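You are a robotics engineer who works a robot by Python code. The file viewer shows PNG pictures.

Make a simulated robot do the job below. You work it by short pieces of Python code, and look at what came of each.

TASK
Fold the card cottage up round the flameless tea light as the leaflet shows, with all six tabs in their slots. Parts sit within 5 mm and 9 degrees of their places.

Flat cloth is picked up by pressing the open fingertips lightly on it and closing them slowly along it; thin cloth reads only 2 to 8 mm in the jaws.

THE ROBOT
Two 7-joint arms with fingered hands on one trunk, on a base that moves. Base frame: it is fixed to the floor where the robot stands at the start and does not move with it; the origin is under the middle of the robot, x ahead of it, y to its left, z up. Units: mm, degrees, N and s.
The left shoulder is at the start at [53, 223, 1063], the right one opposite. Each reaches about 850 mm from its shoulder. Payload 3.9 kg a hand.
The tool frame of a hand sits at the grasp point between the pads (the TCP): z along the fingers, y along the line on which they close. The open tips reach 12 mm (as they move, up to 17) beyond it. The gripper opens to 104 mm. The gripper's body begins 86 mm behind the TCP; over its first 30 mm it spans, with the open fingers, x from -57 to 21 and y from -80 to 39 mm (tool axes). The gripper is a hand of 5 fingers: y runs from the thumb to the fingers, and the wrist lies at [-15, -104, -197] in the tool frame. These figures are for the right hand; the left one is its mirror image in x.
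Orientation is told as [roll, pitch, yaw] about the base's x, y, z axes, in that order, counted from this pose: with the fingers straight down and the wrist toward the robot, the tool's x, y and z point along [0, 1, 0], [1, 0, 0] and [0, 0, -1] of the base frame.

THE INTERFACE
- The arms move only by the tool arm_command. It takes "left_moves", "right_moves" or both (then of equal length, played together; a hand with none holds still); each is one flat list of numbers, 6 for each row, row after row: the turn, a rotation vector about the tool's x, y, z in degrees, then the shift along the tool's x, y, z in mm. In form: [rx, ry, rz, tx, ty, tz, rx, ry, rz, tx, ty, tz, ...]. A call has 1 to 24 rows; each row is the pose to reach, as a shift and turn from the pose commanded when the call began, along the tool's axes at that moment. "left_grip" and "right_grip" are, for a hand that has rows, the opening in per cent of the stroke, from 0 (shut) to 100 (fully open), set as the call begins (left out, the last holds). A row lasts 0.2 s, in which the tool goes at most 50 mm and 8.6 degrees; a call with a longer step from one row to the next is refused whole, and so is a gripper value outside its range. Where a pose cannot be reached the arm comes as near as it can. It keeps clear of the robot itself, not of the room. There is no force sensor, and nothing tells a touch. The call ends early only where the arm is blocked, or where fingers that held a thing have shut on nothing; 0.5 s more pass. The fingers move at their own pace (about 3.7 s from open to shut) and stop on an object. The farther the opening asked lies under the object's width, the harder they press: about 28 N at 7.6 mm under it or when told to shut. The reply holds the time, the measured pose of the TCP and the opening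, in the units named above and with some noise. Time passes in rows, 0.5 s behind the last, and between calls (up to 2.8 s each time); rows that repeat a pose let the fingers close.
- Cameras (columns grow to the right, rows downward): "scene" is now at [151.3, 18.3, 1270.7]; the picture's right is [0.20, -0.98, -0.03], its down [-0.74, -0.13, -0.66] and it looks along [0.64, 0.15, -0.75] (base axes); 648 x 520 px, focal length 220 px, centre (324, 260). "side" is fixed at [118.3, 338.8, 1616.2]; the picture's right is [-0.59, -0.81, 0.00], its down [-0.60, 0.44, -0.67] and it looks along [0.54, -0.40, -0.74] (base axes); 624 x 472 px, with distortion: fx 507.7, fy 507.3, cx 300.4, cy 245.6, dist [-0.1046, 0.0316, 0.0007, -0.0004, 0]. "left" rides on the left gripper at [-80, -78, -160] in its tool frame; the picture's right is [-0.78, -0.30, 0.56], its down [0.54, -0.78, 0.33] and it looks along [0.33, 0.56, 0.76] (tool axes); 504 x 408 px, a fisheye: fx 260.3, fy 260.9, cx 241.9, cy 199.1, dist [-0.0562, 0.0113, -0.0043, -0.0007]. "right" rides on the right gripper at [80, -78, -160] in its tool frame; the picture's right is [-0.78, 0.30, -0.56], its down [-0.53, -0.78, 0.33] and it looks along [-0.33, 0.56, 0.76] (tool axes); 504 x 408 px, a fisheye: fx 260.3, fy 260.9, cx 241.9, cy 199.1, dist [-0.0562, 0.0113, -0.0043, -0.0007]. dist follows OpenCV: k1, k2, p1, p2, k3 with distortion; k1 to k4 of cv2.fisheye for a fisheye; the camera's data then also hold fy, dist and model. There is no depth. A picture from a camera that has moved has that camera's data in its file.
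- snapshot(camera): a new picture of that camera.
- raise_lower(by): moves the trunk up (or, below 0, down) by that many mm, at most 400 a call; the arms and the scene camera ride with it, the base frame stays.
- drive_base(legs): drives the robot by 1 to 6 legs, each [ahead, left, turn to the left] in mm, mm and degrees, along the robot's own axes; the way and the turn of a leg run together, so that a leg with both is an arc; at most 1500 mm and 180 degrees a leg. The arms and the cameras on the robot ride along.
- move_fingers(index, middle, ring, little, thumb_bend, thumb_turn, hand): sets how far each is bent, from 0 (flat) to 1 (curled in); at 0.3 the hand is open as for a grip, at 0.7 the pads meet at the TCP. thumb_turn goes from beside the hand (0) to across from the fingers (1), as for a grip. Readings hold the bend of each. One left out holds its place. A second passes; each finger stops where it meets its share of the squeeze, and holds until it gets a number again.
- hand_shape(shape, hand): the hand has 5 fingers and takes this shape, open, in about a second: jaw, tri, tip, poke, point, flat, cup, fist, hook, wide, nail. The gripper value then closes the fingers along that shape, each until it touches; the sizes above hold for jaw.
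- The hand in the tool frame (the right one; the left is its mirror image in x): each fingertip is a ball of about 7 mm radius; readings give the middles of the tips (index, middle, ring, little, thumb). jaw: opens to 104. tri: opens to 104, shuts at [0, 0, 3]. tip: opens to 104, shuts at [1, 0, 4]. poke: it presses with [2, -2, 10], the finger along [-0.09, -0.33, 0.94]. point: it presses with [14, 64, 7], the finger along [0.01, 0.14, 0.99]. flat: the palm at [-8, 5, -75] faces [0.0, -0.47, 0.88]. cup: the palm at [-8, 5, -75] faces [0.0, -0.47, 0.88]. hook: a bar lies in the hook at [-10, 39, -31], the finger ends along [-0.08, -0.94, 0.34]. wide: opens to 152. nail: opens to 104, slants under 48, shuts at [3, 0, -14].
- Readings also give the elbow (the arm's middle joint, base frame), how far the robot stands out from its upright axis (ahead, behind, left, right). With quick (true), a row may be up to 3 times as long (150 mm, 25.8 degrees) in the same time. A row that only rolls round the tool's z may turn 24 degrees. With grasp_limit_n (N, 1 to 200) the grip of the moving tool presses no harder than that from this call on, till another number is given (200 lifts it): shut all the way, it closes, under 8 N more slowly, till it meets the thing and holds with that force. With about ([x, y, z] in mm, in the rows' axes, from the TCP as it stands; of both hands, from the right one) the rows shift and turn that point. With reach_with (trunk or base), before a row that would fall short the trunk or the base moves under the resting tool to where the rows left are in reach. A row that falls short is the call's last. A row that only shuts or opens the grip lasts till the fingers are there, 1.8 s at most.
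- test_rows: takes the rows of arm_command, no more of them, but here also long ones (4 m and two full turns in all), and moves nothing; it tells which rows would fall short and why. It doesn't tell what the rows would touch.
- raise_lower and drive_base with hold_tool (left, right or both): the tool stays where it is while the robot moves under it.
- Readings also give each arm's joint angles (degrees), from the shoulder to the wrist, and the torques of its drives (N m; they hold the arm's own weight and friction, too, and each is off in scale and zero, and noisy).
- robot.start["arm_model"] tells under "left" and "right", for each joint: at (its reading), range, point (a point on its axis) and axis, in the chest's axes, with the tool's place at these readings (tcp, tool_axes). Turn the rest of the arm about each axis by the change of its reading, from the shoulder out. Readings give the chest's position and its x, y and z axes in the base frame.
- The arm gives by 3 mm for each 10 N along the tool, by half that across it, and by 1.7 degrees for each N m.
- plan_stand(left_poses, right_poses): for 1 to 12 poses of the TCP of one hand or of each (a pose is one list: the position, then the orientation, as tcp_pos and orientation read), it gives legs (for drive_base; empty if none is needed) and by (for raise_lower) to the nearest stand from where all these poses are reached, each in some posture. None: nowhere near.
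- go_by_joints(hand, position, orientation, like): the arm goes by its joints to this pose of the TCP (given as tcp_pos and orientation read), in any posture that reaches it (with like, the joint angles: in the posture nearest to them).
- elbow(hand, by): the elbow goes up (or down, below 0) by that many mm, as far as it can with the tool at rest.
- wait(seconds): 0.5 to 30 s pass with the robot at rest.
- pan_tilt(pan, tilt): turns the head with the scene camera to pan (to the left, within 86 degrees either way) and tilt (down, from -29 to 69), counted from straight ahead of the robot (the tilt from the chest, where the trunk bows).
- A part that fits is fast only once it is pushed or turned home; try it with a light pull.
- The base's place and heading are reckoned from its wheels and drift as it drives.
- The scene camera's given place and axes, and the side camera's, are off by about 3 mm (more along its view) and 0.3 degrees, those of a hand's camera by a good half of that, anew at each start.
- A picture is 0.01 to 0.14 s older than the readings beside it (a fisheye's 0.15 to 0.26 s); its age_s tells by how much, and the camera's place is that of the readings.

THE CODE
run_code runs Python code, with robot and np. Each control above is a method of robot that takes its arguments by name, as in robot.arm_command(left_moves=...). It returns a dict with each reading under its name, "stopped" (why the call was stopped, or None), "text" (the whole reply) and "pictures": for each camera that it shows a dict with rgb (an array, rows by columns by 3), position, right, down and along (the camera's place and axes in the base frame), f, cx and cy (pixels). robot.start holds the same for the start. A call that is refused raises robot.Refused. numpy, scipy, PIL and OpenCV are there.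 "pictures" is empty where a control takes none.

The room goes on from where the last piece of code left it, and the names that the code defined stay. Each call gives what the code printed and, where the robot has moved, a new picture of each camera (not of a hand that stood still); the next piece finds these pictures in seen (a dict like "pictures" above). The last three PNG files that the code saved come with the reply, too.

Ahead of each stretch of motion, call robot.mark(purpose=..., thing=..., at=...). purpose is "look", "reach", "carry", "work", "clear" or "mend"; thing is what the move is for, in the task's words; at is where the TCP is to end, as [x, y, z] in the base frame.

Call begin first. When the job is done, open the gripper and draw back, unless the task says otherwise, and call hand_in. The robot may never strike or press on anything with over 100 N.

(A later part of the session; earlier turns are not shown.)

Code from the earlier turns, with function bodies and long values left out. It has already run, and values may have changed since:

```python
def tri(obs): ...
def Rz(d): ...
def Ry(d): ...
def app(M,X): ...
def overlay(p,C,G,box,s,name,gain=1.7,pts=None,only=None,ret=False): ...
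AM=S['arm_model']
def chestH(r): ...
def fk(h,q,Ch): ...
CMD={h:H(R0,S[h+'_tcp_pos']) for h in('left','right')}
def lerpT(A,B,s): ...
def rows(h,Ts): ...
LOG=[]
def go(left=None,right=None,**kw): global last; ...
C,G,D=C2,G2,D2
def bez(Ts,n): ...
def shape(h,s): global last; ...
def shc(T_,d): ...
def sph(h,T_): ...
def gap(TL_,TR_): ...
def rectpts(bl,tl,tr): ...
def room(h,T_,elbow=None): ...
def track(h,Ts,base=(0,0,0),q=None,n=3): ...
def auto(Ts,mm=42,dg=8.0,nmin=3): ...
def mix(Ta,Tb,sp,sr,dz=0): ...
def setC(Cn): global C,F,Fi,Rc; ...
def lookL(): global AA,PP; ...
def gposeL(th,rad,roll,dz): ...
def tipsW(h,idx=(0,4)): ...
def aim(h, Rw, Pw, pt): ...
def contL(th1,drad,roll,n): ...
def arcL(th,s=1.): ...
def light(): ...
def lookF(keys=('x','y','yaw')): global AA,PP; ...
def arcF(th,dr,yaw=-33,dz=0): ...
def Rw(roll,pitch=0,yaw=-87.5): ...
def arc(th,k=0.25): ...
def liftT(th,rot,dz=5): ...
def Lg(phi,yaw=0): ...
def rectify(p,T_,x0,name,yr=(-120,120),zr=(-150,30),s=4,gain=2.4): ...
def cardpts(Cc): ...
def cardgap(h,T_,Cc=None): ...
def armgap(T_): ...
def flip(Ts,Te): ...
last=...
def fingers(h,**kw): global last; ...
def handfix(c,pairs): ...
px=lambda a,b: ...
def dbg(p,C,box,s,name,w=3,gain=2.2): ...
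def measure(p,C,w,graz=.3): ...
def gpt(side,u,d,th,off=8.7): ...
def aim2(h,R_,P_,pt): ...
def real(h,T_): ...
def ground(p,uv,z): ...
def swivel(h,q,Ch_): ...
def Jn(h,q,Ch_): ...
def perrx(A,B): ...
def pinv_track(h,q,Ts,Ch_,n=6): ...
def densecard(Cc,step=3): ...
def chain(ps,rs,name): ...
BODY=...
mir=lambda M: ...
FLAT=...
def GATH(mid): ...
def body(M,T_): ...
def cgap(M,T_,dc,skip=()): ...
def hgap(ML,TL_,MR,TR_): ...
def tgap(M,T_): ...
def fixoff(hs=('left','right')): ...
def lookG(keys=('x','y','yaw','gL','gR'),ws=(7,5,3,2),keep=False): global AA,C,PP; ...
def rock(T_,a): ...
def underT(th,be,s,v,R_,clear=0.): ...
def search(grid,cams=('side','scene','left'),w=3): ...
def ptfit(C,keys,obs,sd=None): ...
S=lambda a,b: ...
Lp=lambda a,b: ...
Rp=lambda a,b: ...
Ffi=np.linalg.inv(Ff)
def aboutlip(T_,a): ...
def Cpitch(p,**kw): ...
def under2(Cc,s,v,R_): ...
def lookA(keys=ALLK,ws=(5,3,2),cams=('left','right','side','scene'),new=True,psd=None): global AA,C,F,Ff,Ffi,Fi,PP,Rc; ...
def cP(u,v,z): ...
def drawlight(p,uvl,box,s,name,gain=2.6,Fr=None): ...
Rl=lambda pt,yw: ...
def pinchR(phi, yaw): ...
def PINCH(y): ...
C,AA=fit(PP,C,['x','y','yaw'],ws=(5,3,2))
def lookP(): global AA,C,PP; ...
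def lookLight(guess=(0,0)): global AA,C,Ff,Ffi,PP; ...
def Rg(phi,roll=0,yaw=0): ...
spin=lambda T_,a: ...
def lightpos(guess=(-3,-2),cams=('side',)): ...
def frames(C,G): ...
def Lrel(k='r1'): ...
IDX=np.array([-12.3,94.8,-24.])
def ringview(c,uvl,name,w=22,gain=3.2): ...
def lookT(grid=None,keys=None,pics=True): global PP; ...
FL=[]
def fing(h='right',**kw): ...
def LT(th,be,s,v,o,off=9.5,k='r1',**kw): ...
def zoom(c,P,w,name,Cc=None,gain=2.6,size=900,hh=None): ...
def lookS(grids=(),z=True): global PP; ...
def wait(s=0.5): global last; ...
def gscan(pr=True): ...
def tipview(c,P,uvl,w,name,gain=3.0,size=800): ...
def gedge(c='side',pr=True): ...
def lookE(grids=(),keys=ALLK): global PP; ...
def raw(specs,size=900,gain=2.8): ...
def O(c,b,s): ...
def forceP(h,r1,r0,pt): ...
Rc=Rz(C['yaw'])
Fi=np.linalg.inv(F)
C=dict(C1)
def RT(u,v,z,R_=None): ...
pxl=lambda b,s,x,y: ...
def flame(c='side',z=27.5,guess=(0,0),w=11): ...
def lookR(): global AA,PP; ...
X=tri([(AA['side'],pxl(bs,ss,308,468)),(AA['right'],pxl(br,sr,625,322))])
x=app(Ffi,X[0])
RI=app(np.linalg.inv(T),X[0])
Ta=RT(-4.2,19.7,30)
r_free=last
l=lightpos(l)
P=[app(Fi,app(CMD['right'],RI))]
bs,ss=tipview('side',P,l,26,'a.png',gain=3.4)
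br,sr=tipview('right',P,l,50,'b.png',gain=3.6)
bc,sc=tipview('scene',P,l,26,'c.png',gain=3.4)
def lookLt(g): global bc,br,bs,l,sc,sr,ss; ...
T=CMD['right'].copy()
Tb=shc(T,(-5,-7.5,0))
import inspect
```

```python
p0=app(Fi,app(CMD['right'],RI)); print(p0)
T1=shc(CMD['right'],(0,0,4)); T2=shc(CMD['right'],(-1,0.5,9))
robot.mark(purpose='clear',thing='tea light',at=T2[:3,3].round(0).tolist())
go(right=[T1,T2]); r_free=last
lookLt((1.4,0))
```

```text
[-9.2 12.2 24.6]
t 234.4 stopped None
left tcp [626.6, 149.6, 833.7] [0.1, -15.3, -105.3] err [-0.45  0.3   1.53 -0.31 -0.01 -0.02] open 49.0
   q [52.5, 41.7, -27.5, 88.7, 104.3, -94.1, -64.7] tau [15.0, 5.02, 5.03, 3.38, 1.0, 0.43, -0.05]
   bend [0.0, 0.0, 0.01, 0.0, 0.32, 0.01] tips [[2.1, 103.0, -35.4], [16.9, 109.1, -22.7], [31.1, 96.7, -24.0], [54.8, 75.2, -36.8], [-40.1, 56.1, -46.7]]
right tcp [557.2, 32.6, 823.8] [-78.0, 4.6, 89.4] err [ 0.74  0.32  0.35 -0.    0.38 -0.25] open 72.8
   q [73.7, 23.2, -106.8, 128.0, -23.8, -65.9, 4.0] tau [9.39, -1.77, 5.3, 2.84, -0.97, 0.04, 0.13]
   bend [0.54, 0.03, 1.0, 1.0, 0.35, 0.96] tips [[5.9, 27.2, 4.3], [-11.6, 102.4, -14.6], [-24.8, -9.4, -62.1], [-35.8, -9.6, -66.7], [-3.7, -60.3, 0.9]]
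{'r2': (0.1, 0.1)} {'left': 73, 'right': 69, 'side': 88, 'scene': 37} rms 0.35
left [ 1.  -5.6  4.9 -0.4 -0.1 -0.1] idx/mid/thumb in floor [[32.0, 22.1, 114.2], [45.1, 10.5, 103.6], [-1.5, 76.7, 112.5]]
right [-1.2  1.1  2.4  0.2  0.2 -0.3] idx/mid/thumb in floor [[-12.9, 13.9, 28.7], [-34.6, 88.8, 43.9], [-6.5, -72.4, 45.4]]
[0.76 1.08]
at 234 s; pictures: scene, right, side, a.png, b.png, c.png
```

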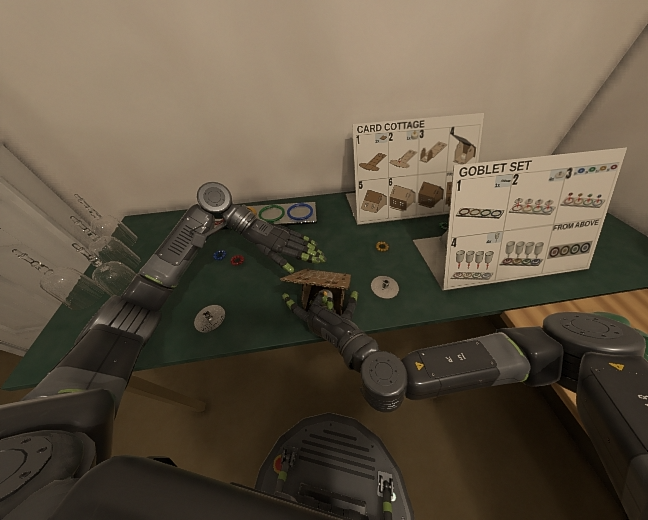

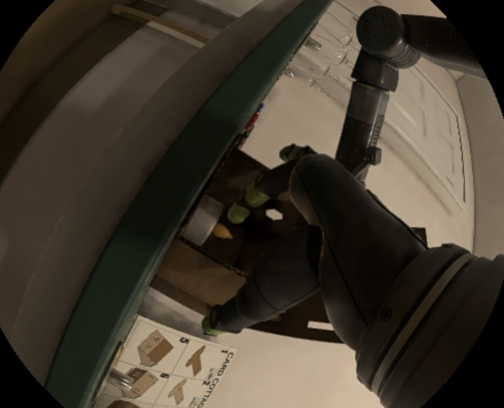

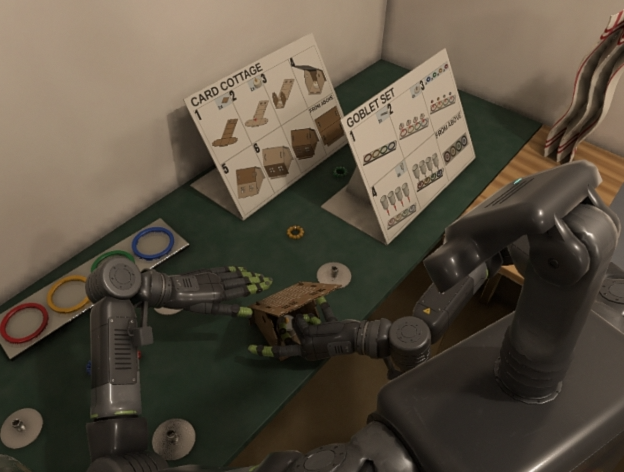

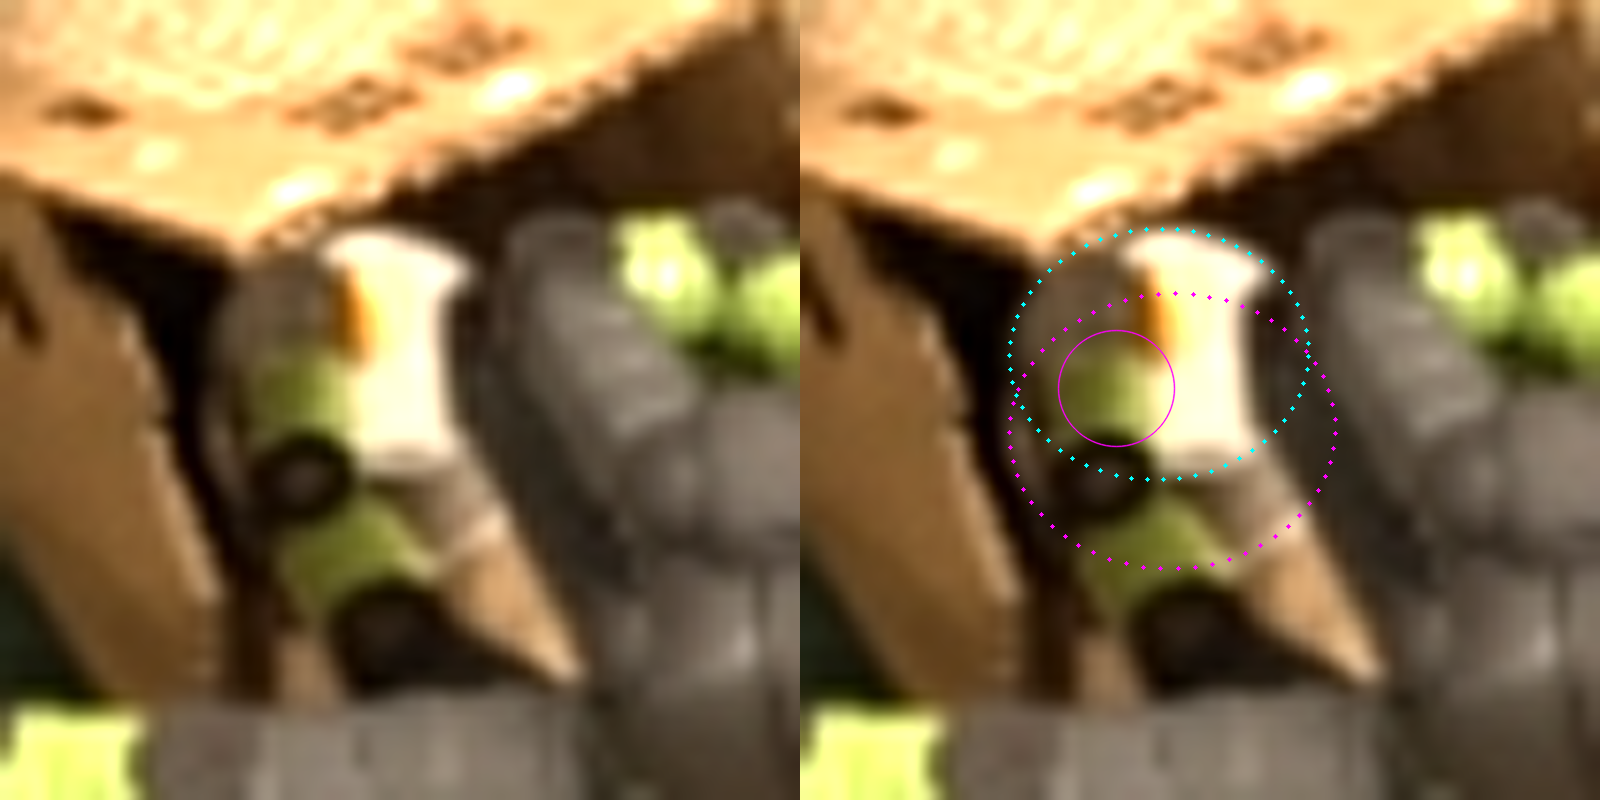

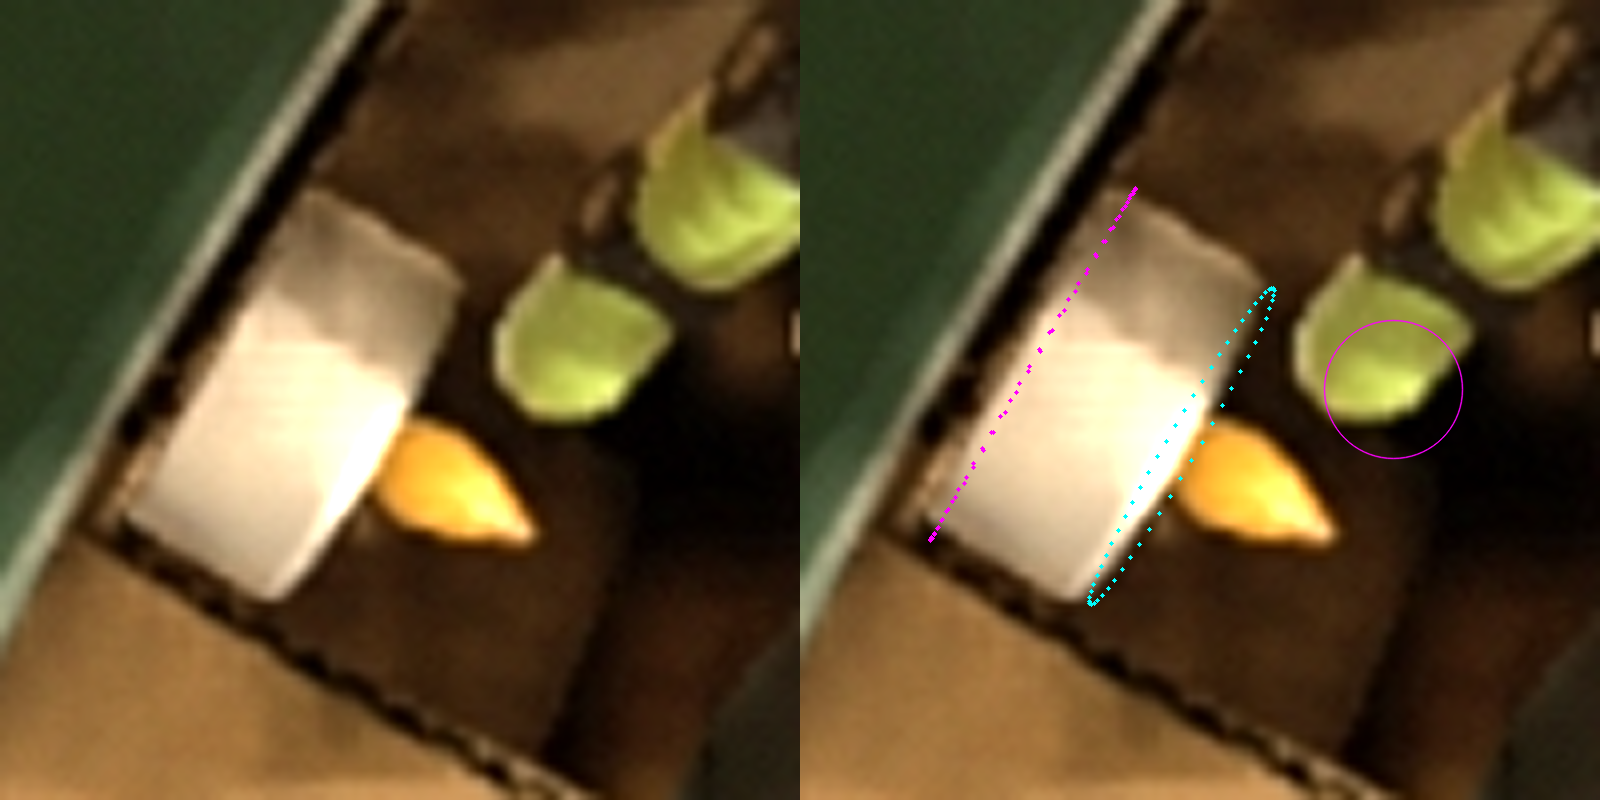

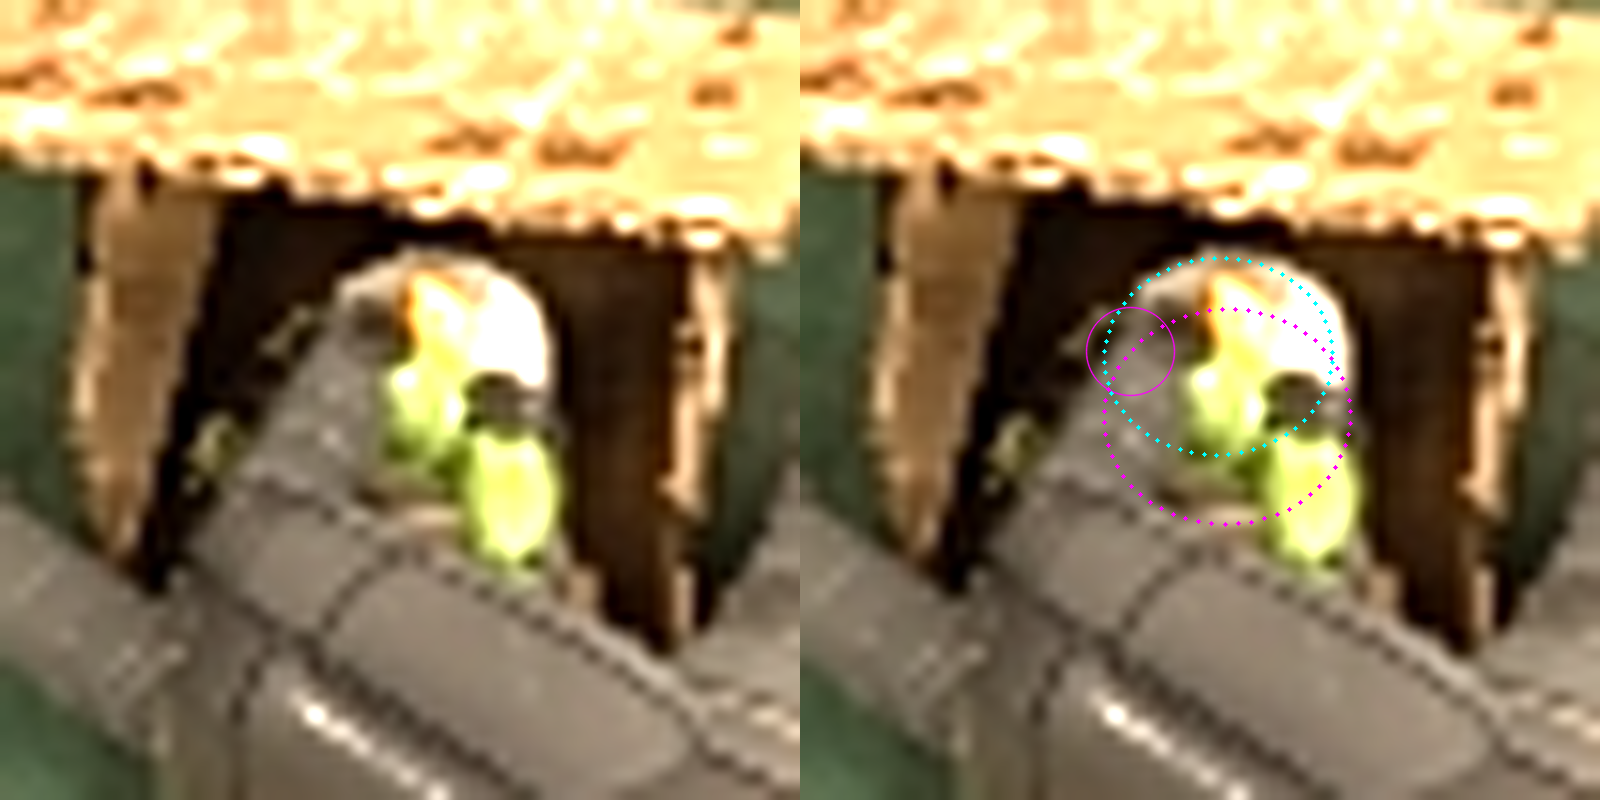

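```python
for r,cm in LOG[-62:]:
    print(r['time'],'R',app(Fi,app(cm['right'],RI)).round(1),r['right_bend'][0],r['right_fingertips'][0],r['right_orientation'],forceP('right',r,r_free,RI)[0],'| L',app(Fi,app(real('left',cm['left']),r['left_fingertips'][0])).round(0),r['left_fingertips'][0],r['left_fingertips'][1])
print(FL[-14:])
```

```text
-0.4] [-78.4, 4.4, 85.3] [ 0. -1. -0.] | L [99. 27. 79.] [-12.5, 95.7, -23.9] [9.8, 105.6, -19.9]
178.3 R [-9.3 22.2 26.3] 0.72 [5.7, 1.1, 0.9] [-78.4, 4.5, 85.4] [ 0.5  0.6 -0.3] | L [99. 27. 79.] [-12.5, 95.7, -23.9] [9.8, 105.6, -19.9]
179.2 R [-9.3 22.2 26.3] 0.7 [6.0, 8.4, 3.4] [-78.4, 4.3, 85.3] [-0.2 -0.2 -0.4] | L [99. 27. 79.] [-12.5, 95.7, -23.9] [9.8, 105.6, -19.9]
180.6 R [-9.2 25.  21.3] 0.7 [5.9, 7.0, 3.4] [-78.7, 4.2, 85.2] [-1.4 -3.7  5.1] | L [99. 27. 79.] [-12.5, 95.7, -23.9] [9.8, 105.6, -19.9]
181.6 R [-9.2 25.  21.3] 0.62 [5.9, 16.0, 5.7] [-78.7, 4.2, 85.2] [-0.3 -2.8  5.2] | L [99. 27. 79.] [-12.5, 95.7, -23.9] [9.8, 105.6, -19.9]
182.6 R [-9.2 25.  21.3] 0.7 [5.7, 5.7, 3.2] [-78.7, 4.2, 85.3] [1.3 0.6 4.5] | L [99. 27. 79.] [-12.5, 95.7, -23.9] [9.8, 105.6, -19.9]
184.2 R [-9.3 23.2 19.8] 0.7 [5.9, 7.2, 3.1] [-78.9, 4.1, 85.3] [1.2 0.4 7.1] | L [ 72.  27. 112.] [-12.2, 96.4, -23.2] [9.8, 105.6, -19.9]
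185.5 R [-9.3 23.2 19.8] 0.69 [6.4, 9.1, 3.7] [-78.7, 4.0, 85.5] [-0.4  0.6  6.5] | L [ 72.  28. 112.] [-12.3, 96.2, -23.9] [9.8, 105.6, -19.9]
187.0 R [-9.3 23.2 19.8] 0.69 [6.8, 7.8, 4.2] [-78.7, 3.9, 85.6] [-0.   1.8  7.2] | L [ 72.  28. 112.] [-12.3, 96.2, -23.9] [9.8, 105.6, -19.9]
187.9 R [-9.3 23.2 19.8] 0.71 [5.3, 5.4, 3.1] [-78.6, 4.0, 85.5] [0.1 0.9 6. ] | L [ 72.  28. 112.] [-12.3, 96.2, -23.9] [9.8, 105.6, -19.9]
188.4 R [-9.3 23.2 19.8] 0.71 [5.9, 5.4, 2.1] [-78.7, 4.2, 85.3] [-0.3  0.5  6. ] | L [ 72.  28. 112.] [-12.3, 96.2, -23.9] [9.8, 105.6, -19.9]
188.9 R [-9.3 23.2 19.8] 0.71 [5.9, 5.4, 2.1] [-78.7, 4.2, 85.3] [0.1 0.7 5.8] | L [ 72.  28. 112.] [-12.3, 96.2, -23.9] [9.8, 105.6, -19.9]
190.2 R [-9.3 23.2 19.8] 0.65 [7.1, 13.9, 2.8] [-78.8, 4.0, 85.5] [-0.4  1.1  7.8] | L [ 72.  28. 112.] [-12.3, 96.2, -23.9] [9.8, 105.6, -19.9]
190.9 R [-9.3 23.2 19.8] 0.65 [7.1, 13.9, 2.8] [-78.9, 3.9, 85.3] [-0.7 -2.   9.2] | L [ 72.  28. 112.] [-12.3, 96.2, -23.9] [9.8, 105.6, -19.9]
191.4 R [-9.3 23.2 19.8] 0.65 [6.7, 14.8, 3.4] [-78.9, 3.9, 85.3] [-0.7 -2.2  9.2] | L [ 72.  28. 112.] [-12.3, 96.2, -23.9] [9.8, 105.6, -19.9]
192.6 R [-9.3 23.2 19.8] 0.64 [5.7, 14.7, 4.1] [-78.8, 3.9, 85.4] [0.4 1.9 6.4] | L [ 72.  28. 112.] [-12.3, 96.2, -23.9] [9.8, 105.6, -19.9]
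193.6 R [-9.3 23.2 19.8] 0.69 [6.8, 11.8, 1.6] [-78.9, 4.0, 85.4] [0.9 1.2 7.3] | L [ 72.  28. 112.] [-12.3, 96.2, -23.9] [9.8, 105.6, -19.9]
194.8 R [-9.3 23.2 19.8] 0.66 [6.2, 16.6, 0.0] [-78.8, 4.0, 85.4] [-0.4  1.2  5.7] | L [ 72.  28. 112.] [-12.3, 96.2, -23.9] [9.8, 105.6, -19.9]
195.8 R [-9.3 23.2 19.8] 0.67 [8.1, 14.4, 0.9] [-78.9, 4.0, 85.4] [-0.6 -0.1  8. ] | L [ 72.  28. 112.] [-12.3, 96.2, -23.9] [9.8, 105.6, -19.9]
197.8 R [-9.3 23.2 31.8] 0.62 [6.7, 20.6, 1.5] [-78.2, 4.4, 85.3] [ 0.2 -0.2 -0.5] | L [121.  27.  72.] [-12.3, 96.2, -23.9] [9.8, 105.6, -19.9]
198.7 R [-9.3 23.2 31.8] 0.62 [7.7, 20.0, 0.6] [-78.2, 4.4, 85.3] [-0.1 -0.7 -0.4] | L [121.  27.  72.] [-12.3, 96.2, -23.9] [9.8, 105.6, -19.9]
199.7 R [-9.3 23.2 31.8] 0.62 [7.7, 20.0, 0.6] [-78.2, 4.4, 85.3] [-0.5 -0.7 -0.3] | L [121.  27.  72.] [-12.3, 96.2, -23.9] [9.8, 105.6, -19.9]
200.7 R [-9.3 23.2 31.8] 0.62 [7.7, 20.0, 0.6] [-78.2, 4.4, 85.3] [-0.4 -0.7 -0.3] | L [121.  27.  72.] [-12.3, 96.2, -23.9] [9.8, 105.6, -19.9]
201.9 R [-9.3 23.2 25.3] 0.62 [7.7, 20.0, 0.6] [-78.2, 4.4, 85.3] [ 0.1 -0.9  0.9] | L [121.  27.  72.] [-12.3, 96.2, -23.9] [9.8, 105.6, -19.9]
202.8 R [-9.3 23.2 25.3] 0.62 [7.7, 20.0, 0.6] [-78.2, 4.5, 85.3] [ 0.1  0.  -0.2] | L [121.  27.  72.] [-12.3, 96.2, -23.9] [9.8, 105.6, -19.9]
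203.5 R [-9.3 23.2 25.3] 0.62 [7.7, 20.0, 0.6] [-78.2, 4.4, 85.3] [ 0.  -0.5  0. ] | L [121.  27.  72.] [-12.3, 96.2, -23.9] [9.8, 105.6, -19.9]
205.4 R [-9.3 22.2 22.3] 0.62 [7.7, 20.0, 0.6] [-78.2, 4.4, 85.3] [0.  0.2 0.6] | L [ 67.  26. 119.] [-12.3, 96.2, -23.9] [9.8, 105.6, -19.9]
206.7 R [-9.3 22.2 22.3] 0.62 [7.7, 20.0, 0.6] [-78.2, 4.4, 85.3] [-0.2 -0.6 -0.1] | L [ 67.  26. 119.] [-12.3, 96.2, -23.9] [9.8, 105.6, -19.9]
207.7 R [-9.3 20.9 21.3] 0.62 [7.7, 20.0, 0.6] [-78.2, 4.4, 85.3] [0.4 0.4 0. ] | L [ 59.  24. 117.] [-12.3, 96.2, -23.9] [9.8, 105.6, -19.9]
208.7 R [-9.3 20.9 21.3] 0.62 [7.7, 20.0, 0.6] [-78.2, 4.5, 85.3] [-0.1 -0.5 -0.5] | L [ 59.  24. 117.] [-12.3, 96.2, -23.9] [9.8, 105.6, -19.9]
209.3 R [-9.3 20.9 21.3] 0.62 [7.7, 20.0, 0.6] [-78.2, 4.5, 85.3] [-0.6 -0.4 -0.4] | L [ 59.  24. 117.] [-12.3, 96.2, -23.9] [9.8, 105.6, -19.9]
209.8 R [-9.3 19.6 20.3] 0.62 [7.7, 20.0, 0.6] [-78.2, 4.4, 85.3] [0.2 0.  0.2] | L [ 58.  24. 115.] [-12.3, 96.2, -23.9] [9.8, 105.6, -19.9]
211.7 R [-9.3 19.6 17.3] 0.62 [7.7, 20.0, 0.6] [-78.2, 4.5, 85.3] [-0.6 -0.7 -0.4] | L [ 34.  22. 107.] [-9.4, 99.3, -27.8] [9.8, 105.6, -19.9]
213.0 R [-11.3  19.8  17.3] 0.62 [7.7, 20.0, 0.6] [-78.2, 4.4, 85.3] [-1.5 -1.3  0.4] | L [ 25.  23. 103.] [-8.3, 98.2, -29.7] [9.8, 105.6, -19.9]
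214.1 R [-11.3  19.8  17.3] 0.62 [7.7, 20.0, 0.6] [-78.2, 4.4, 85.3] [-1.  -1.  -0.1] | L [22. 21. 98.] [-5.9, 100.0, -28.8] [9.8, 105.6, -19.9]
215.2 R [-11.3  19.8  17.3] 0.62 [7.7, 20.0, 0.6] [-78.2, 4.4, 85.2] [-1.6 -2.7  0.4] | L [18. 20. 96.] [-2.9, 101.7, -34.1] [9.8, 105.6, -19.9]
216.9 R [-11.3  19.8   0.3] 0.63 [6.7, 19.8, 0.0] [-78.7, 3.8, 85.3] [-0.8 -4.3  9.1] | L [14. 17. 93.] [1.3, 104.8, -37.3] [15.2, 108.4, -22.7]
218.0 R [-11.3  19.8  -2.7] 0.64 [6.9, 18.7, 0.5] [-78.9, 3.4, 85.3] [-1.1 -5.5 13.1] | L [ 8. 17. 89.] [5.2, 105.0, -41.1] [19.3, 109.4, -26.2]
219.4 R [-11.3  19.8   7.3] 0.65 [5.8, 17.9, 0.4] [-78.2, 4.4, 85.4] [ 0.8  0.5 -0.4] | L [ 32.  19. 116.] [2.1, 103.0, -35.4] [16.9, 109.1, -22.7]
220.7 R [-11.3  19.8   7.3] 0.62 [6.5, 16.7, 3.2] [-78.2, 4.4, 85.4] [ 0.5 -0.2 -0.3] | L [ 32.  19. 116.] [2.1, 103.0, -35.4] [16.9, 109.1, -22.7]
221.9 R [-5.4  7.3 29.8] 0.62 [6.5, 16.7, 3.2] [-78.2, 4.4, 85.4] [-0.  -0.5 -0. ] | L [ 32.  19. 116.] [2.1, 103.0, -35.4] [16.9, 109.1, -22.7]
222.8 R [-5.4  7.3 23.5] 0.62 [6.5, 16.7, 3.2] [-78.2, 4.4, 85.4] [-0.1 -0.9  0.9] | L [ 32.  19. 116.] [2.1, 103.0, -35.4] [16.9, 109.1, -22.7]
223.9 R [-11.7  21.3  23.1] 0.63 [5.8, 16.1, 4.4] [-78.2, 4.4, 85.4] [-0.  -0.9 -0. ] | L [ 32.  19. 116.] [2.1, 103.0, -35.4] [16.9, 109.1, -22.7]
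224.8 R [-16.7   5.3  29.1] 0.61 [6.0, 18.5, 4.0] [-78.2, 4.4, 85.4] [ 0.  -0.9 -0.3] | L [ 32.  19. 116.] [2.1, 103.0, -35.4] [16.9, 109.1, -22.7]
225.7 R [-16.7   5.3  29.1] 0.72 [5.7, 3.2, 1.0] [-78.2, 4.4, 85.4] [ 0.1 -0.6 -0.2] | L [ 32.  19. 116.] [2.1, 103.0, -35.4] [16.9, 109.1, -22.7]
226.6 R [-12.1   3.8  21.6] 0.72 [5.7, 3.2, 1.0] [-78.4, 4.6, 89.4] [ 1.   0.3 -0.2] | L [ 32.  19. 116.] [2.1, 103.0, -35.4] [16.9, 109.1, -22.7]
228.1 R [-12.9  17.8  19. ] 0.71 [6.8, 6.7, 2.3] [-78.7, 4.3, 89.3] [ 0.  -1.4  7.1] | L [ 32.  19. 116.] [2.1, 103.0, -35.4] [16.9, 109.1, -22.7]
230.1 R [-17.9  17.8  32. ] 0.72 [5.7, 1.7, 1.5] [-78.2, 4.6, 89.4] [-0.2 -0.8 -0.1] | L [ 32.  19. 116.] [2.1, 103.0, -35.4] [16.9, 109.1, -22.7]
231.1 R [-17.9  17.8  32. ] 0.55 [6.3, 27.0, 4.4] [-78.2, 4.5, 89.4] [-0.1 -0.6  0. ] | L [ 32.  19. 116.] [2.1, 103.0, -35.4] [16.9, 109.1, -22.7]
232.4 R [-4.2 19.7 24.6] 0.55 [6.1, 25.9, 2.5] [-78.4, 4.5, 89.4] [-0.  -0.8  2.2] | L [ 32.  19. 116.] [2.1, 103.0, -35.4] [16.9, 109.1, -22.7]
233.6 R [-9.2 12.2 24.6] 0.58 [5.6, 23.8, 2.5] [-78.1, 4.5, 89.4] [ 0.5 -0.4  0.8] | L [ 32.  19. 116.] [2.1, 103.0, -35.4] [16.9, 109.1, -22.7]
234.4 R [-10.2  12.7  33.6] 0.54 [5.9, 27.2, 4.3] [-78.0, 4.6, 89.4] [0. 0. 0.] | L [ 32.  19. 116.] [2.1, 103.0, -35.4] [16.9, 109.1, -22.7]
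[(181.6, {'thumb_bend': 0.424}), (184.2, {'index': 0.675, 'middle': 0.32, 'thumb_bend': 0.388}), (185.5, {'index': 0.66, 'middle': 0.334}), (188.9, {'index': 0.625, 'thumb_bend': 0.399}), (191.4, {'middle': 0.324}), (193.6, {'index': 0.625, 'thumb_bend': 0.39}), (197.8, {'middle': 0.335, 'thumb_bend': 0.455}), (199.7, {'thumb_bend': 0.389}), (201.9, {'middle': 0.318}), (205.4, {'middle': 0.309}), (207.7, {'middle': 0.314}), (219.4, {'index': 0.62, 'middle': 0.03, 'thumb_bend': 0.28}), (224.8, {'index': 0.72}), (230.1, {'index': 0.55})]
at 234 s; pictures: none, as the robot has not moved
```

```python
print(AM['right']['range']); print(AM['left']['range'])
RI=np.array([2.5,27.0,4.3])
RR0=CMD['right'][:3,:3].copy()
path=[RT(-34,6,30),RT(-34,6,1),RT(-60,6,18),RT(-100,0,22),RT(-138,0,40),RT(-140,0,90),RT(-130,0,122),RT(-55,0,118),RT(-45,0,70),RT(-85,0,40),RT(-52,0,16)]
qs=pinv_track('right',last['right_joint angles'],path,chestH(last))
for T_,q in zip(path,qs): print(app(Fi,app(T_,RI)).round(0),q.round(0),app(T_,[-15,-104,-197]).round(0))
t=robot.test_rows(right_moves=rows('right',path)); print(t['text'])
```

```text
[[-66.0, 170.0], [-23.0, 147.0], [-147.0, 147.0], [2.0, 144.0], [-164.0, 164.0], [-115.0, 115.0], [-172.0, 172.0]]
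[[-66.0, 170.0], [-23.0, 147.0], [-147.0, 147.0], [2.0, 144.0], [-164.0, 164.0], [-115.0, 115.0], [-172.0, 172.0]]
[-34.   6.  30.] [  72.   24. -109.  131.  -27.  -69.    3.] [341. -73. 884.]
[-34.   6.   1.] [  69.   24. -111.  127.  -32.  -67.    6.] [341. -73. 855.]
[-60.   6.  18.] [  68.   23. -111.  133.  -31.  -72.    2.] [315. -70. 872.]
[-100.    0.   22.] [  64.   22. -114.  137.  -35.  -79.   -1.] [274. -72. 876.]
[-138.    0.   40.] [  61.   18. -116.  143.  -38.  -88.   -6.] [236. -69. 894.]
[-140.    0.   90.] [  64.   14. -109.  149.  -29.  -95.  -12.] [234. -68. 944.]
[-130.    0.  122.] [  67.   12. -101.  151.  -21.  -97.  -14.] [244. -69. 976.]
[-55.   0. 118.] [ 73.  23. -95. 143. -12. -78. -10.] [319. -77. 972.]
[-45.  -0.  70.] [  68.   26. -100.  138.  -21.  -71.   -7.] [329. -78. 924.]
[-85.   0.  40.] [  61.   24. -105.  139.  -31.  -75.   -7.] [289. -74. 894.]
[-52.  -0.  16.] [  62.   27. -105.  132.  -31.  -67.   -3.] [322. -77. 870.]
right hand would fall short: row 5, 6, 7, 8 (row 5: the arm would meet the robot's body; short by 13.0 mm and 0.0 degrees; another posture of the arm reaches the last pose; with reach_with the robot looks for a place from which the rows are in reach)
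right fingertips at the last pose, as now bent (base frame): [[517.0, 47.0, 799.0], [502.0, 123.0, 813.0], [457.0, 15.0, 845.0], [455.0, 15.0, 857.0], [515.0, -39.0, 816.0]]
at 234 s; pictures: scene, side
```

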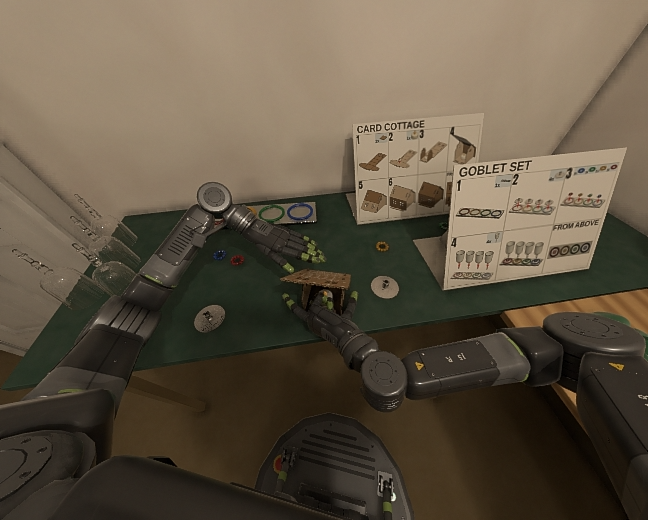

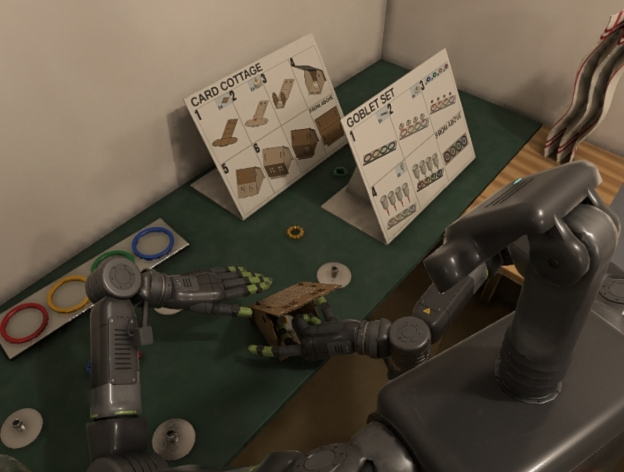

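```python
def RO(yaw=0,pitch=0):  # yaw about z, pitch>0 lowers the wrist
    return Rz(yaw)@Rc@Ry(-pitch)@Rc.T@RR0
RH=BODY+chain([(2.5,27,4.3),(3,32,-12),(4,36,-36),(5,25,-75)],[7.5,8.5,9.5,11],'idx')+chain([(-11.6,102.4,-14.6),(-11,66,-45),(-12,28,-74)],[7.5,9.5,11],'mid')+chain([(-3.7,-60.3,.9),(-4,-57,-15),(-6,-45,-44),(-10,-28,-80)],[7.5,8.5,10,15],'thumb')+chain([(-25,-9,-62),(-26,-2,-32),(-28,24,-26),(-28,25,-75)],[7.5,8.5,9.5,11],'ring')+chain([(-36,-9,-66),(-40,0,-42),(-42,20,-38),(-43,18,-79)],[7,8,9,10],'lit')
for yw,pt in((15,0),(20,8),(30,8),(20,14)):
    path=[RT(-34,6,30),RT(-34,6,1),RT(-60,6,18),RT(-100,0,22,RO(yw*.5,pt*.3)),RT(-134,-5,35,RO(yw,pt)),RT(-136,-5,70,RO(yw,pt)),RT(-128,-5,92,RO(yw,pt)),RT(-60,0,106,RO(0,pt*.5)),RT(-45,0,70),RT(-85,0,40),RT(-52,0,16)]
    qs=pinv_track('right',last['right_joint angles'],path,chestH(last))
    print(yw,pt,[int(q[3]) for q in qs],[int(fk('right',q,chestH(last))[1][3][2]) for q in qs],[tgap(RH,T_) for T_ in path[3:7]])
    t=robot.test_rows(right_moves=rows('right',path)); print(t['text'].split('\n')[0])
print(fk('right',last['right_joint angles'],chestH(last))[1].round(0))
for a in(35,40,45,50,55):
    dc=densecard(dict(C,r2=a)); m=np.isin(dc[1],['r2','front']); print(a,cgap(RH,RT(-34,6,8.5),(dc[0][m],dc[1][m])),cgap(RH,RT(-60,6,18),(dc[0][m],dc[1][m])))
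```

```text
15 0 [131, 127, 132, 138, 143, 148, 150, 143, 137, 138, 132] [918, 903, 899, 906, 922, 940, 960, 958, 944, 907, 914] [(15, 'idx0', 152, 'thumb0'), (999, 'palmI0', 173, 'thumb0'), (999, 'palmI0', 183, 'thumb0'), (999, 'palmI0', 184, 'thumb0')]
right hand would fall short: row 6, 7, 8 (row 6: joint 4 at its end (1 is at the shoulder); short by 35.0 mm and 0.0 degrees; another posture of the arm reaches the last pose; with reach_with the robot looks for a place from which the rows are in reach)
20 8 [131, 127, 132, 137, 139, 145, 147, 142, 137, 138, 132] [918, 903, 899, 911, 925, 943, 963, 950, 943, 906, 913] [(15, 'idx0', 149, 'thumb0'), (999, 'palmI0', 170, 'thumb0'), (999, 'palmI0', 179, 'thumb0'), (999, 'palmI0', 181, 'thumb0')]
right hand would fall short: row 6, 7, 8 (row 6: joint 4 at its end (1 is at the shoulder); short by 11.0 mm and 0.0 degrees; another posture of the arm reaches the last pose; with reach_with the robot looks for a place from which the rows are in reach)
30 8 [131, 127, 132, 136, 137, 142, 143, 142, 137, 138, 132] [918, 903, 899, 927, 948, 973, 994, 963, 955, 918, 924] [(15, 'idx0', 143, 'thumb0'), (43, 'thumb0', 160, 'thumb0'), (78, 'thumb0', 170, 'thumb0'), (100, 'thumb0', 173, 'thumb0')]
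right hand would fall short: row 7, 8 (row 7: joint 4 at its end (1 is at the shoulder); short by 5.0 mm and 0.0 degrees; another posture of the arm reaches the last pose; with reach_with the robot looks for a place from which the rows are in reach)
20 14 [131, 127, 132, 136, 136, 142, 145, 141, 137, 138, 132] [918, 903, 899, 908, 916, 932, 949, 938, 936, 900, 907] [(15, 'idx0', 149, 'thumb0'), (999, 'palmI0', 171, 'thumb0'), (999, 'palmI0', 181, 'thumb0'), (999, 'palmI0', 182, 'thumb0')]
right hand would fall short: row 7, 8 (row 7: joint 4 at its end (1 is at the shoulder); short by 13.0 mm and 0.0 degrees; another posture of the arm reaches the last pose; with reach_with the robot looks for a place from which the rows are in reach)
[[ 161. -149. 1063.]
 [ 152. -218. 1063.]
 [ 229. -267. 1025.]
 [ 414. -364.  928.]
 [ 409. -267.  908.]
 [ 363.  -67.  888.]
 [ 407.  -35.  877.]]
35 (38.5, 'palmL0', 'front') (34.4, 'palmL0', 'front')
40 (28.0, 'palmL0', 'front') (23.9, 'palmL0', 'front')
45 (17.7, 'palmL0', 'front') (13.7, 'palmL0', 'front')
50 (7.3, 'palmL0', 'front') (4.4, 'palmL0', 'front')
55 (-2.6, 'palmL0', 'front') (-3.2, 'lit2', 'front')
at 234 s; pictures: scene, side
```

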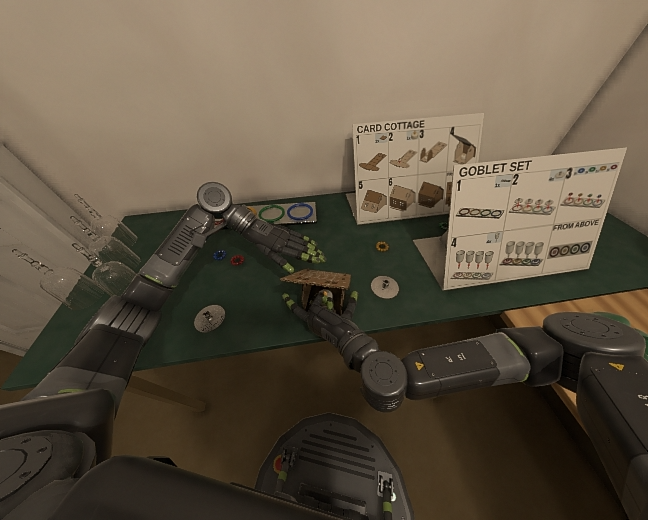

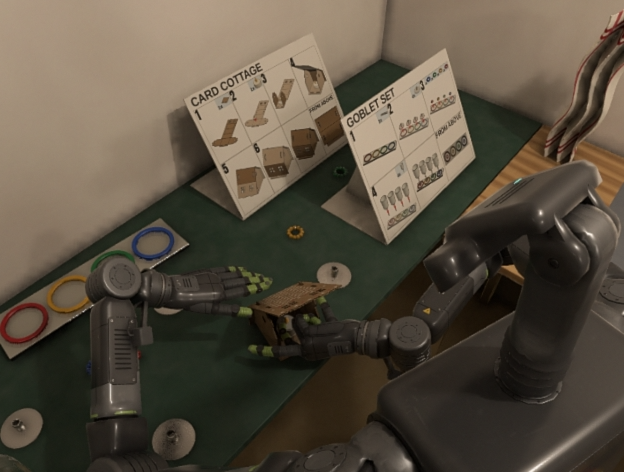

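```python
def L2(a,s,v,o,off=8.7): return LT(C['back'],C['r1'],s,v,o,off=off,k='r2',r2=a)
for ro in(0,15,-15):
    T_=L2(45,45,26,(ro,-15,-99)); print(ro,app(Fi,app(real('left',T_),np.array([IDX,(10,105,-20),(31,97,-24),(55,75,-37),(-40,56,-47),(15,-104,-197)]))).round(0).tolist())
print(app(np.linalg.inv(frames(C,G)['r1']),app(real('left',CMD['left']),IDX)), app(Fi,app(real('left',CMD['left']),last['left_fingertips'][0])))
```

```text
0 [[-45.0, 26.0, 113.0], [-24.0, 12.0, 112.0], [-2.0, 17.0, 114.0], [25.0, 38.0, 121.0], [-65.0, 73.0, 125.0], [19.0, 256.0, 229.0]]
15 [[-45.0, 26.0, 113.0], [-24.0, 13.0, 118.0], [-3.0, 20.0, 125.0], [20.0, 43.0, 137.0], [-71.0, 72.0, 118.0], [-26.0, 263.0, 230.0]]
-15 [[-45.0, 26.0, 113.0], [-26.0, 11.0, 107.0], [-4.0, 14.0, 103.0], [26.0, 33.0, 103.0], [-58.0, 74.0, 132.0], [62.0, 245.0, 216.0]]
[ 48.36  26.75 -11.42] [ 31.52  19.49 115.59]
at 234 s; pictures: none, as the robot has not moved
```

```python
def oL(a): return (np.interp(a,[0,62],[4,24]),-16,np.interp(a,[0,62],[-101,-107]))
def sL(a): return np.interp(a,[0,45,90],[47,43,43])
Lh=L2(0,47,26,oL(0),off=21)
arc=[L2(a,sL(a),26,oL(a),off=5) for a in(0,10,20,30,45,62)]
qs=pinv_track('left',last['left_joint angles'],[Lh]+arc,chestH(last))
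for a,T_,q in zip((0,0,10,20,30,45,62),[Lh]+arc,qs):
    dc=densecard(dict(C,r2=a)); Tr=real('left',T_)
    print(a,q.round(0),cgap(FLAT,Tr,dc,skip=('idx0',)),hgap(FLAT,Tr,RH,RT(-34,6,8)),tgap(FLAT,Tr))
print(robot.test_rows(left_moves=rows('left',[Lh]+arc))['text'].split('\n')[0])
pl=auto([CMD['left'],LT(90,45,58,26,oL(0),off=24),Lh],mm=22); dc=densecard(C)
print(len(pl),[cgap(FLAT,real('left',T_),dc) for T_ in pl])
pr=bez([CMD['right'],RT(-30,9,35),RT(-37,6,33),RT(-34,6,11)],len(pl))
print([app(Fi,app(T_,RI)).round(0).tolist() for T_ in pr]); print([cgap(RH,T_,dc,skip=('idx0',)) for T_ in pr]); print([tgap(RH,T_) for T_ in pr])
```

```text
0 [ 51.  46. -23.  99. 108. -93. -60.] (11.1, 'thumb0', 'front') (87, 'idx0', 'lit1') (142, 'idx0', 193, 'cam1')
0 [ 48.  47. -22. 102. 108. -91. -60.] (7.0, 'thumb0', 'front') (73, 'idx0', 'lit1') (131, 'idx0', 180, 'cam1')
10 [ 45.  48. -21. 104. 108. -89. -62.] (6.9, 'thumb0', 'front') (65, 'idx0', 'lit1') (125, 'idx0', 168, 'cam1')
20 [ 42.  49. -19. 106. 107. -87. -65.] (6.9, 'mid0', 'r2') (58, 'idx0', 'lit1') (118, 'idx0', 156, 'cam1')
30 [ 40.  49. -18. 108. 106. -85. -68.] (4.9, 'mid0', 'r2') (51, 'idx0', 'lit1') (111, 'idx0', 143, 'cam1')
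45 [ 36.  50. -16. 109. 105. -81. -73.] (1.7, 'mid0', 'r2') (41, 'idx0', 'lit1') (100, 'idx0', 122, 'cam1')
62 [ 31.  49. -14. 110. 103. -78. -79.] (-2.1, 'mid0', 'r2') (32, 'idx0', 'lit1') (87, 'idx0', 98, 'cam1')
every row is in reach
5 [(4.5, 'idx0', 'r1'), (8.6, 'idx0', 'r1'), (10.8, 'idx0', 'r2'), (11.0, 'idx0', 'r2'), (10.6, 'idx0', 'r2')]
[[-19.0, 13.0, 33.0], [-29.0, 9.0, 32.0], [-34.0, 7.0, 26.0], [-35.0, 6.0, 16.0], [-34.0, 6.0, 11.0]]
[(10.1, 'thumb1', 'gR'), (17.1, 'thumb1', 'gR'), (18.6, 'idx1', 'floor'), (9.1, 'idx1', 'floor'), (3.8, 'idx1', 'floor')]
[(26, 'idx0', 101, 'thumb0'), (25, 'idx0', 105, 'thumb0'), (19, 'idx0', 107, 'thumb0'), (10, 'idx0', 106, 'thumb0'), (4, 'idx0', 106, 'thumb0')]
at 234 s; pictures: scene, side
```

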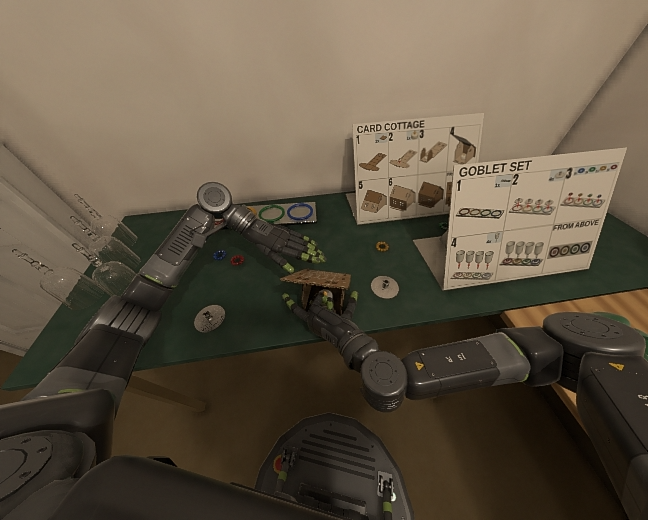

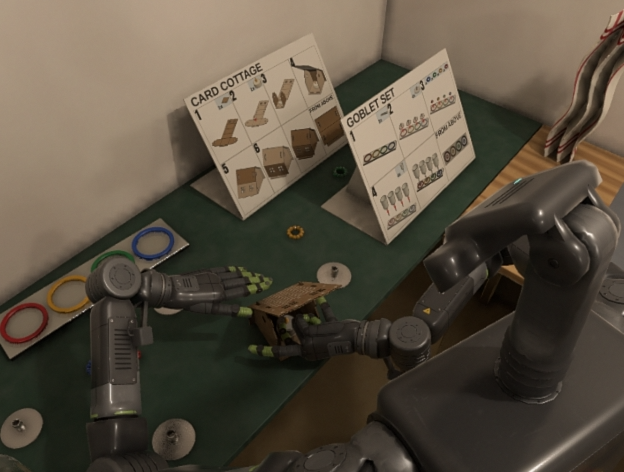

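```python
Lh=L2(0,47,29,oL(0),off=21)
pl=bez([CMD['left'],LT(90,45,58,28,oL(0),off=24),Lh],7)
pr=bez([CMD['right'],RT(-30,9,35),RT(-38,6,33),RT(-34,6,12)],5)+[RT(-34,6,6),RT(-34,6,1.5)]
robot.mark(purpose='reach',thing='card floor and second roof half',at=pr[-1][:3,3].round(0).tolist())
go(left=pl,right=pr); print(forceP('right',last,r_free,RI))
shape('left','flat'); l_0=last; print(forceP('right',last,r_free,RI))
lookLt((0.8,1.1))
lookA(('r2',),new=False,ws=(3,2),psd={'r2':.3})
```

```text
t 236.3 stopped None
left tcp [594.2, 152.6, 883.7] [3.9, -16.0, -106.8] err [-0.78 -0.57  2.08  0.03  0.09 -0.02] open 49.0
   q [51.6, 47.0, -23.6, 100.0, 109.4, -92.4, -59.1] tau [13.79, 5.51, 5.12, 2.55, 1.0, 0.49, -0.08]
   bend [0.0, 0.0, 0.01, 0.0, 0.32, 0.01] tips [[2.1, 103.0, -35.4], [16.9, 109.1, -22.7], [31.1, 96.7, -24.0], [54.8, 75.2, -36.8], [-40.1, 56.1, -46.7]]
right tcp [532.9, 24.4, 797.4] [-78.5, 4.1, 89.5] err [ 1.77 -0.54  4.86  0.49 -0.12 -0.11] open 72.0
   q [69.0, 24.4, -110.5, 128.2, -31.9, -67.0, 5.7] tau [5.71, 0.95, 2.41, 1.76, 0.14, 0.11, 0.35]
   bend [0.55, 0.03, 1.0, 1.0, 0.35, 0.96] tips [[5.2, 26.1, 3.1], [-11.6, 102.4, -14.6], [-24.8, -9.4, -62.1], [-35.8, -9.6, -66.7], [-3.7, -60.3, 0.9]]
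(array([1.5, 1.3, 5. ]), array([0.9, 0.7, 0.4]))
t 237.2 stopped None
left tcp [594.3, 152.2, 883.3] [3.8, -16.0, -106.9] err [-0.68 -0.97  1.68  0.06  0.18 -0.15] open 0.0
   q [51.6, 47.0, -23.6, 99.9, 109.4, -92.4, -59.1] tau [14.68, 5.78, 5.21, 2.88, 0.96, 0.53, 0.0]
   bend [0.02, 0.0, 0.01, 0.0, 0.7, 0.0] tips [[-10.6, 92.3, -19.8], [11.6, 106.5, -18.8], [31.1, 96.7, -24.0], [54.8, 75.2, -36.8], [-40.1, 56.7, -46.7]]
(array([2. , 1.5, 4.3]), array([0.9, 0.7, 0.4]))
{'r2': (0.1, 0.1)} {'left': 115, 'right': 57, 'side': 106, 'scene': 53} rms 0.35
left [ 0.6 -6.8  4.1 -0.1 -0.  -0.2] idx/mid/thumb in floor [[-15.3, 31.1, 145.0], [3.8, 13.5, 149.5], [-38.1, 77.4, 158.9]]
right [ 0.6  1.4 10.1  0.7 -0.3 -0.2] idx/mid/thumb in floor [[-35.6, 4.4, 6.7], [-57.5, 79.3, 21.5], [-29.3, -81.8, 21.6]]
[0.27 0.64]
{'r2': (0.1, 0.1)} {'left': 115, 'right': 56, 'side': 105, 'scene': 53} rms 0.35
left [ 0.6 -6.8  4.1 -0.1 -0.  -0.2] idx/mid/thumb in floor [[-15.3, 31.1, 145.0], [3.8, 13.5, 149.5], [-38.1, 77.5, 158.9]]
right [ 0.6  1.4 10.2  0.7 -0.3 -0.2] idx/mid/thumb in floor [[-35.5, 4.5, 6.8], [-57.5, 79.4, 21.6], [-29.2, -81.8, 21.7]]
at 237 s; pictures: scene, right, left, side, a.png, b.png, c.png
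```

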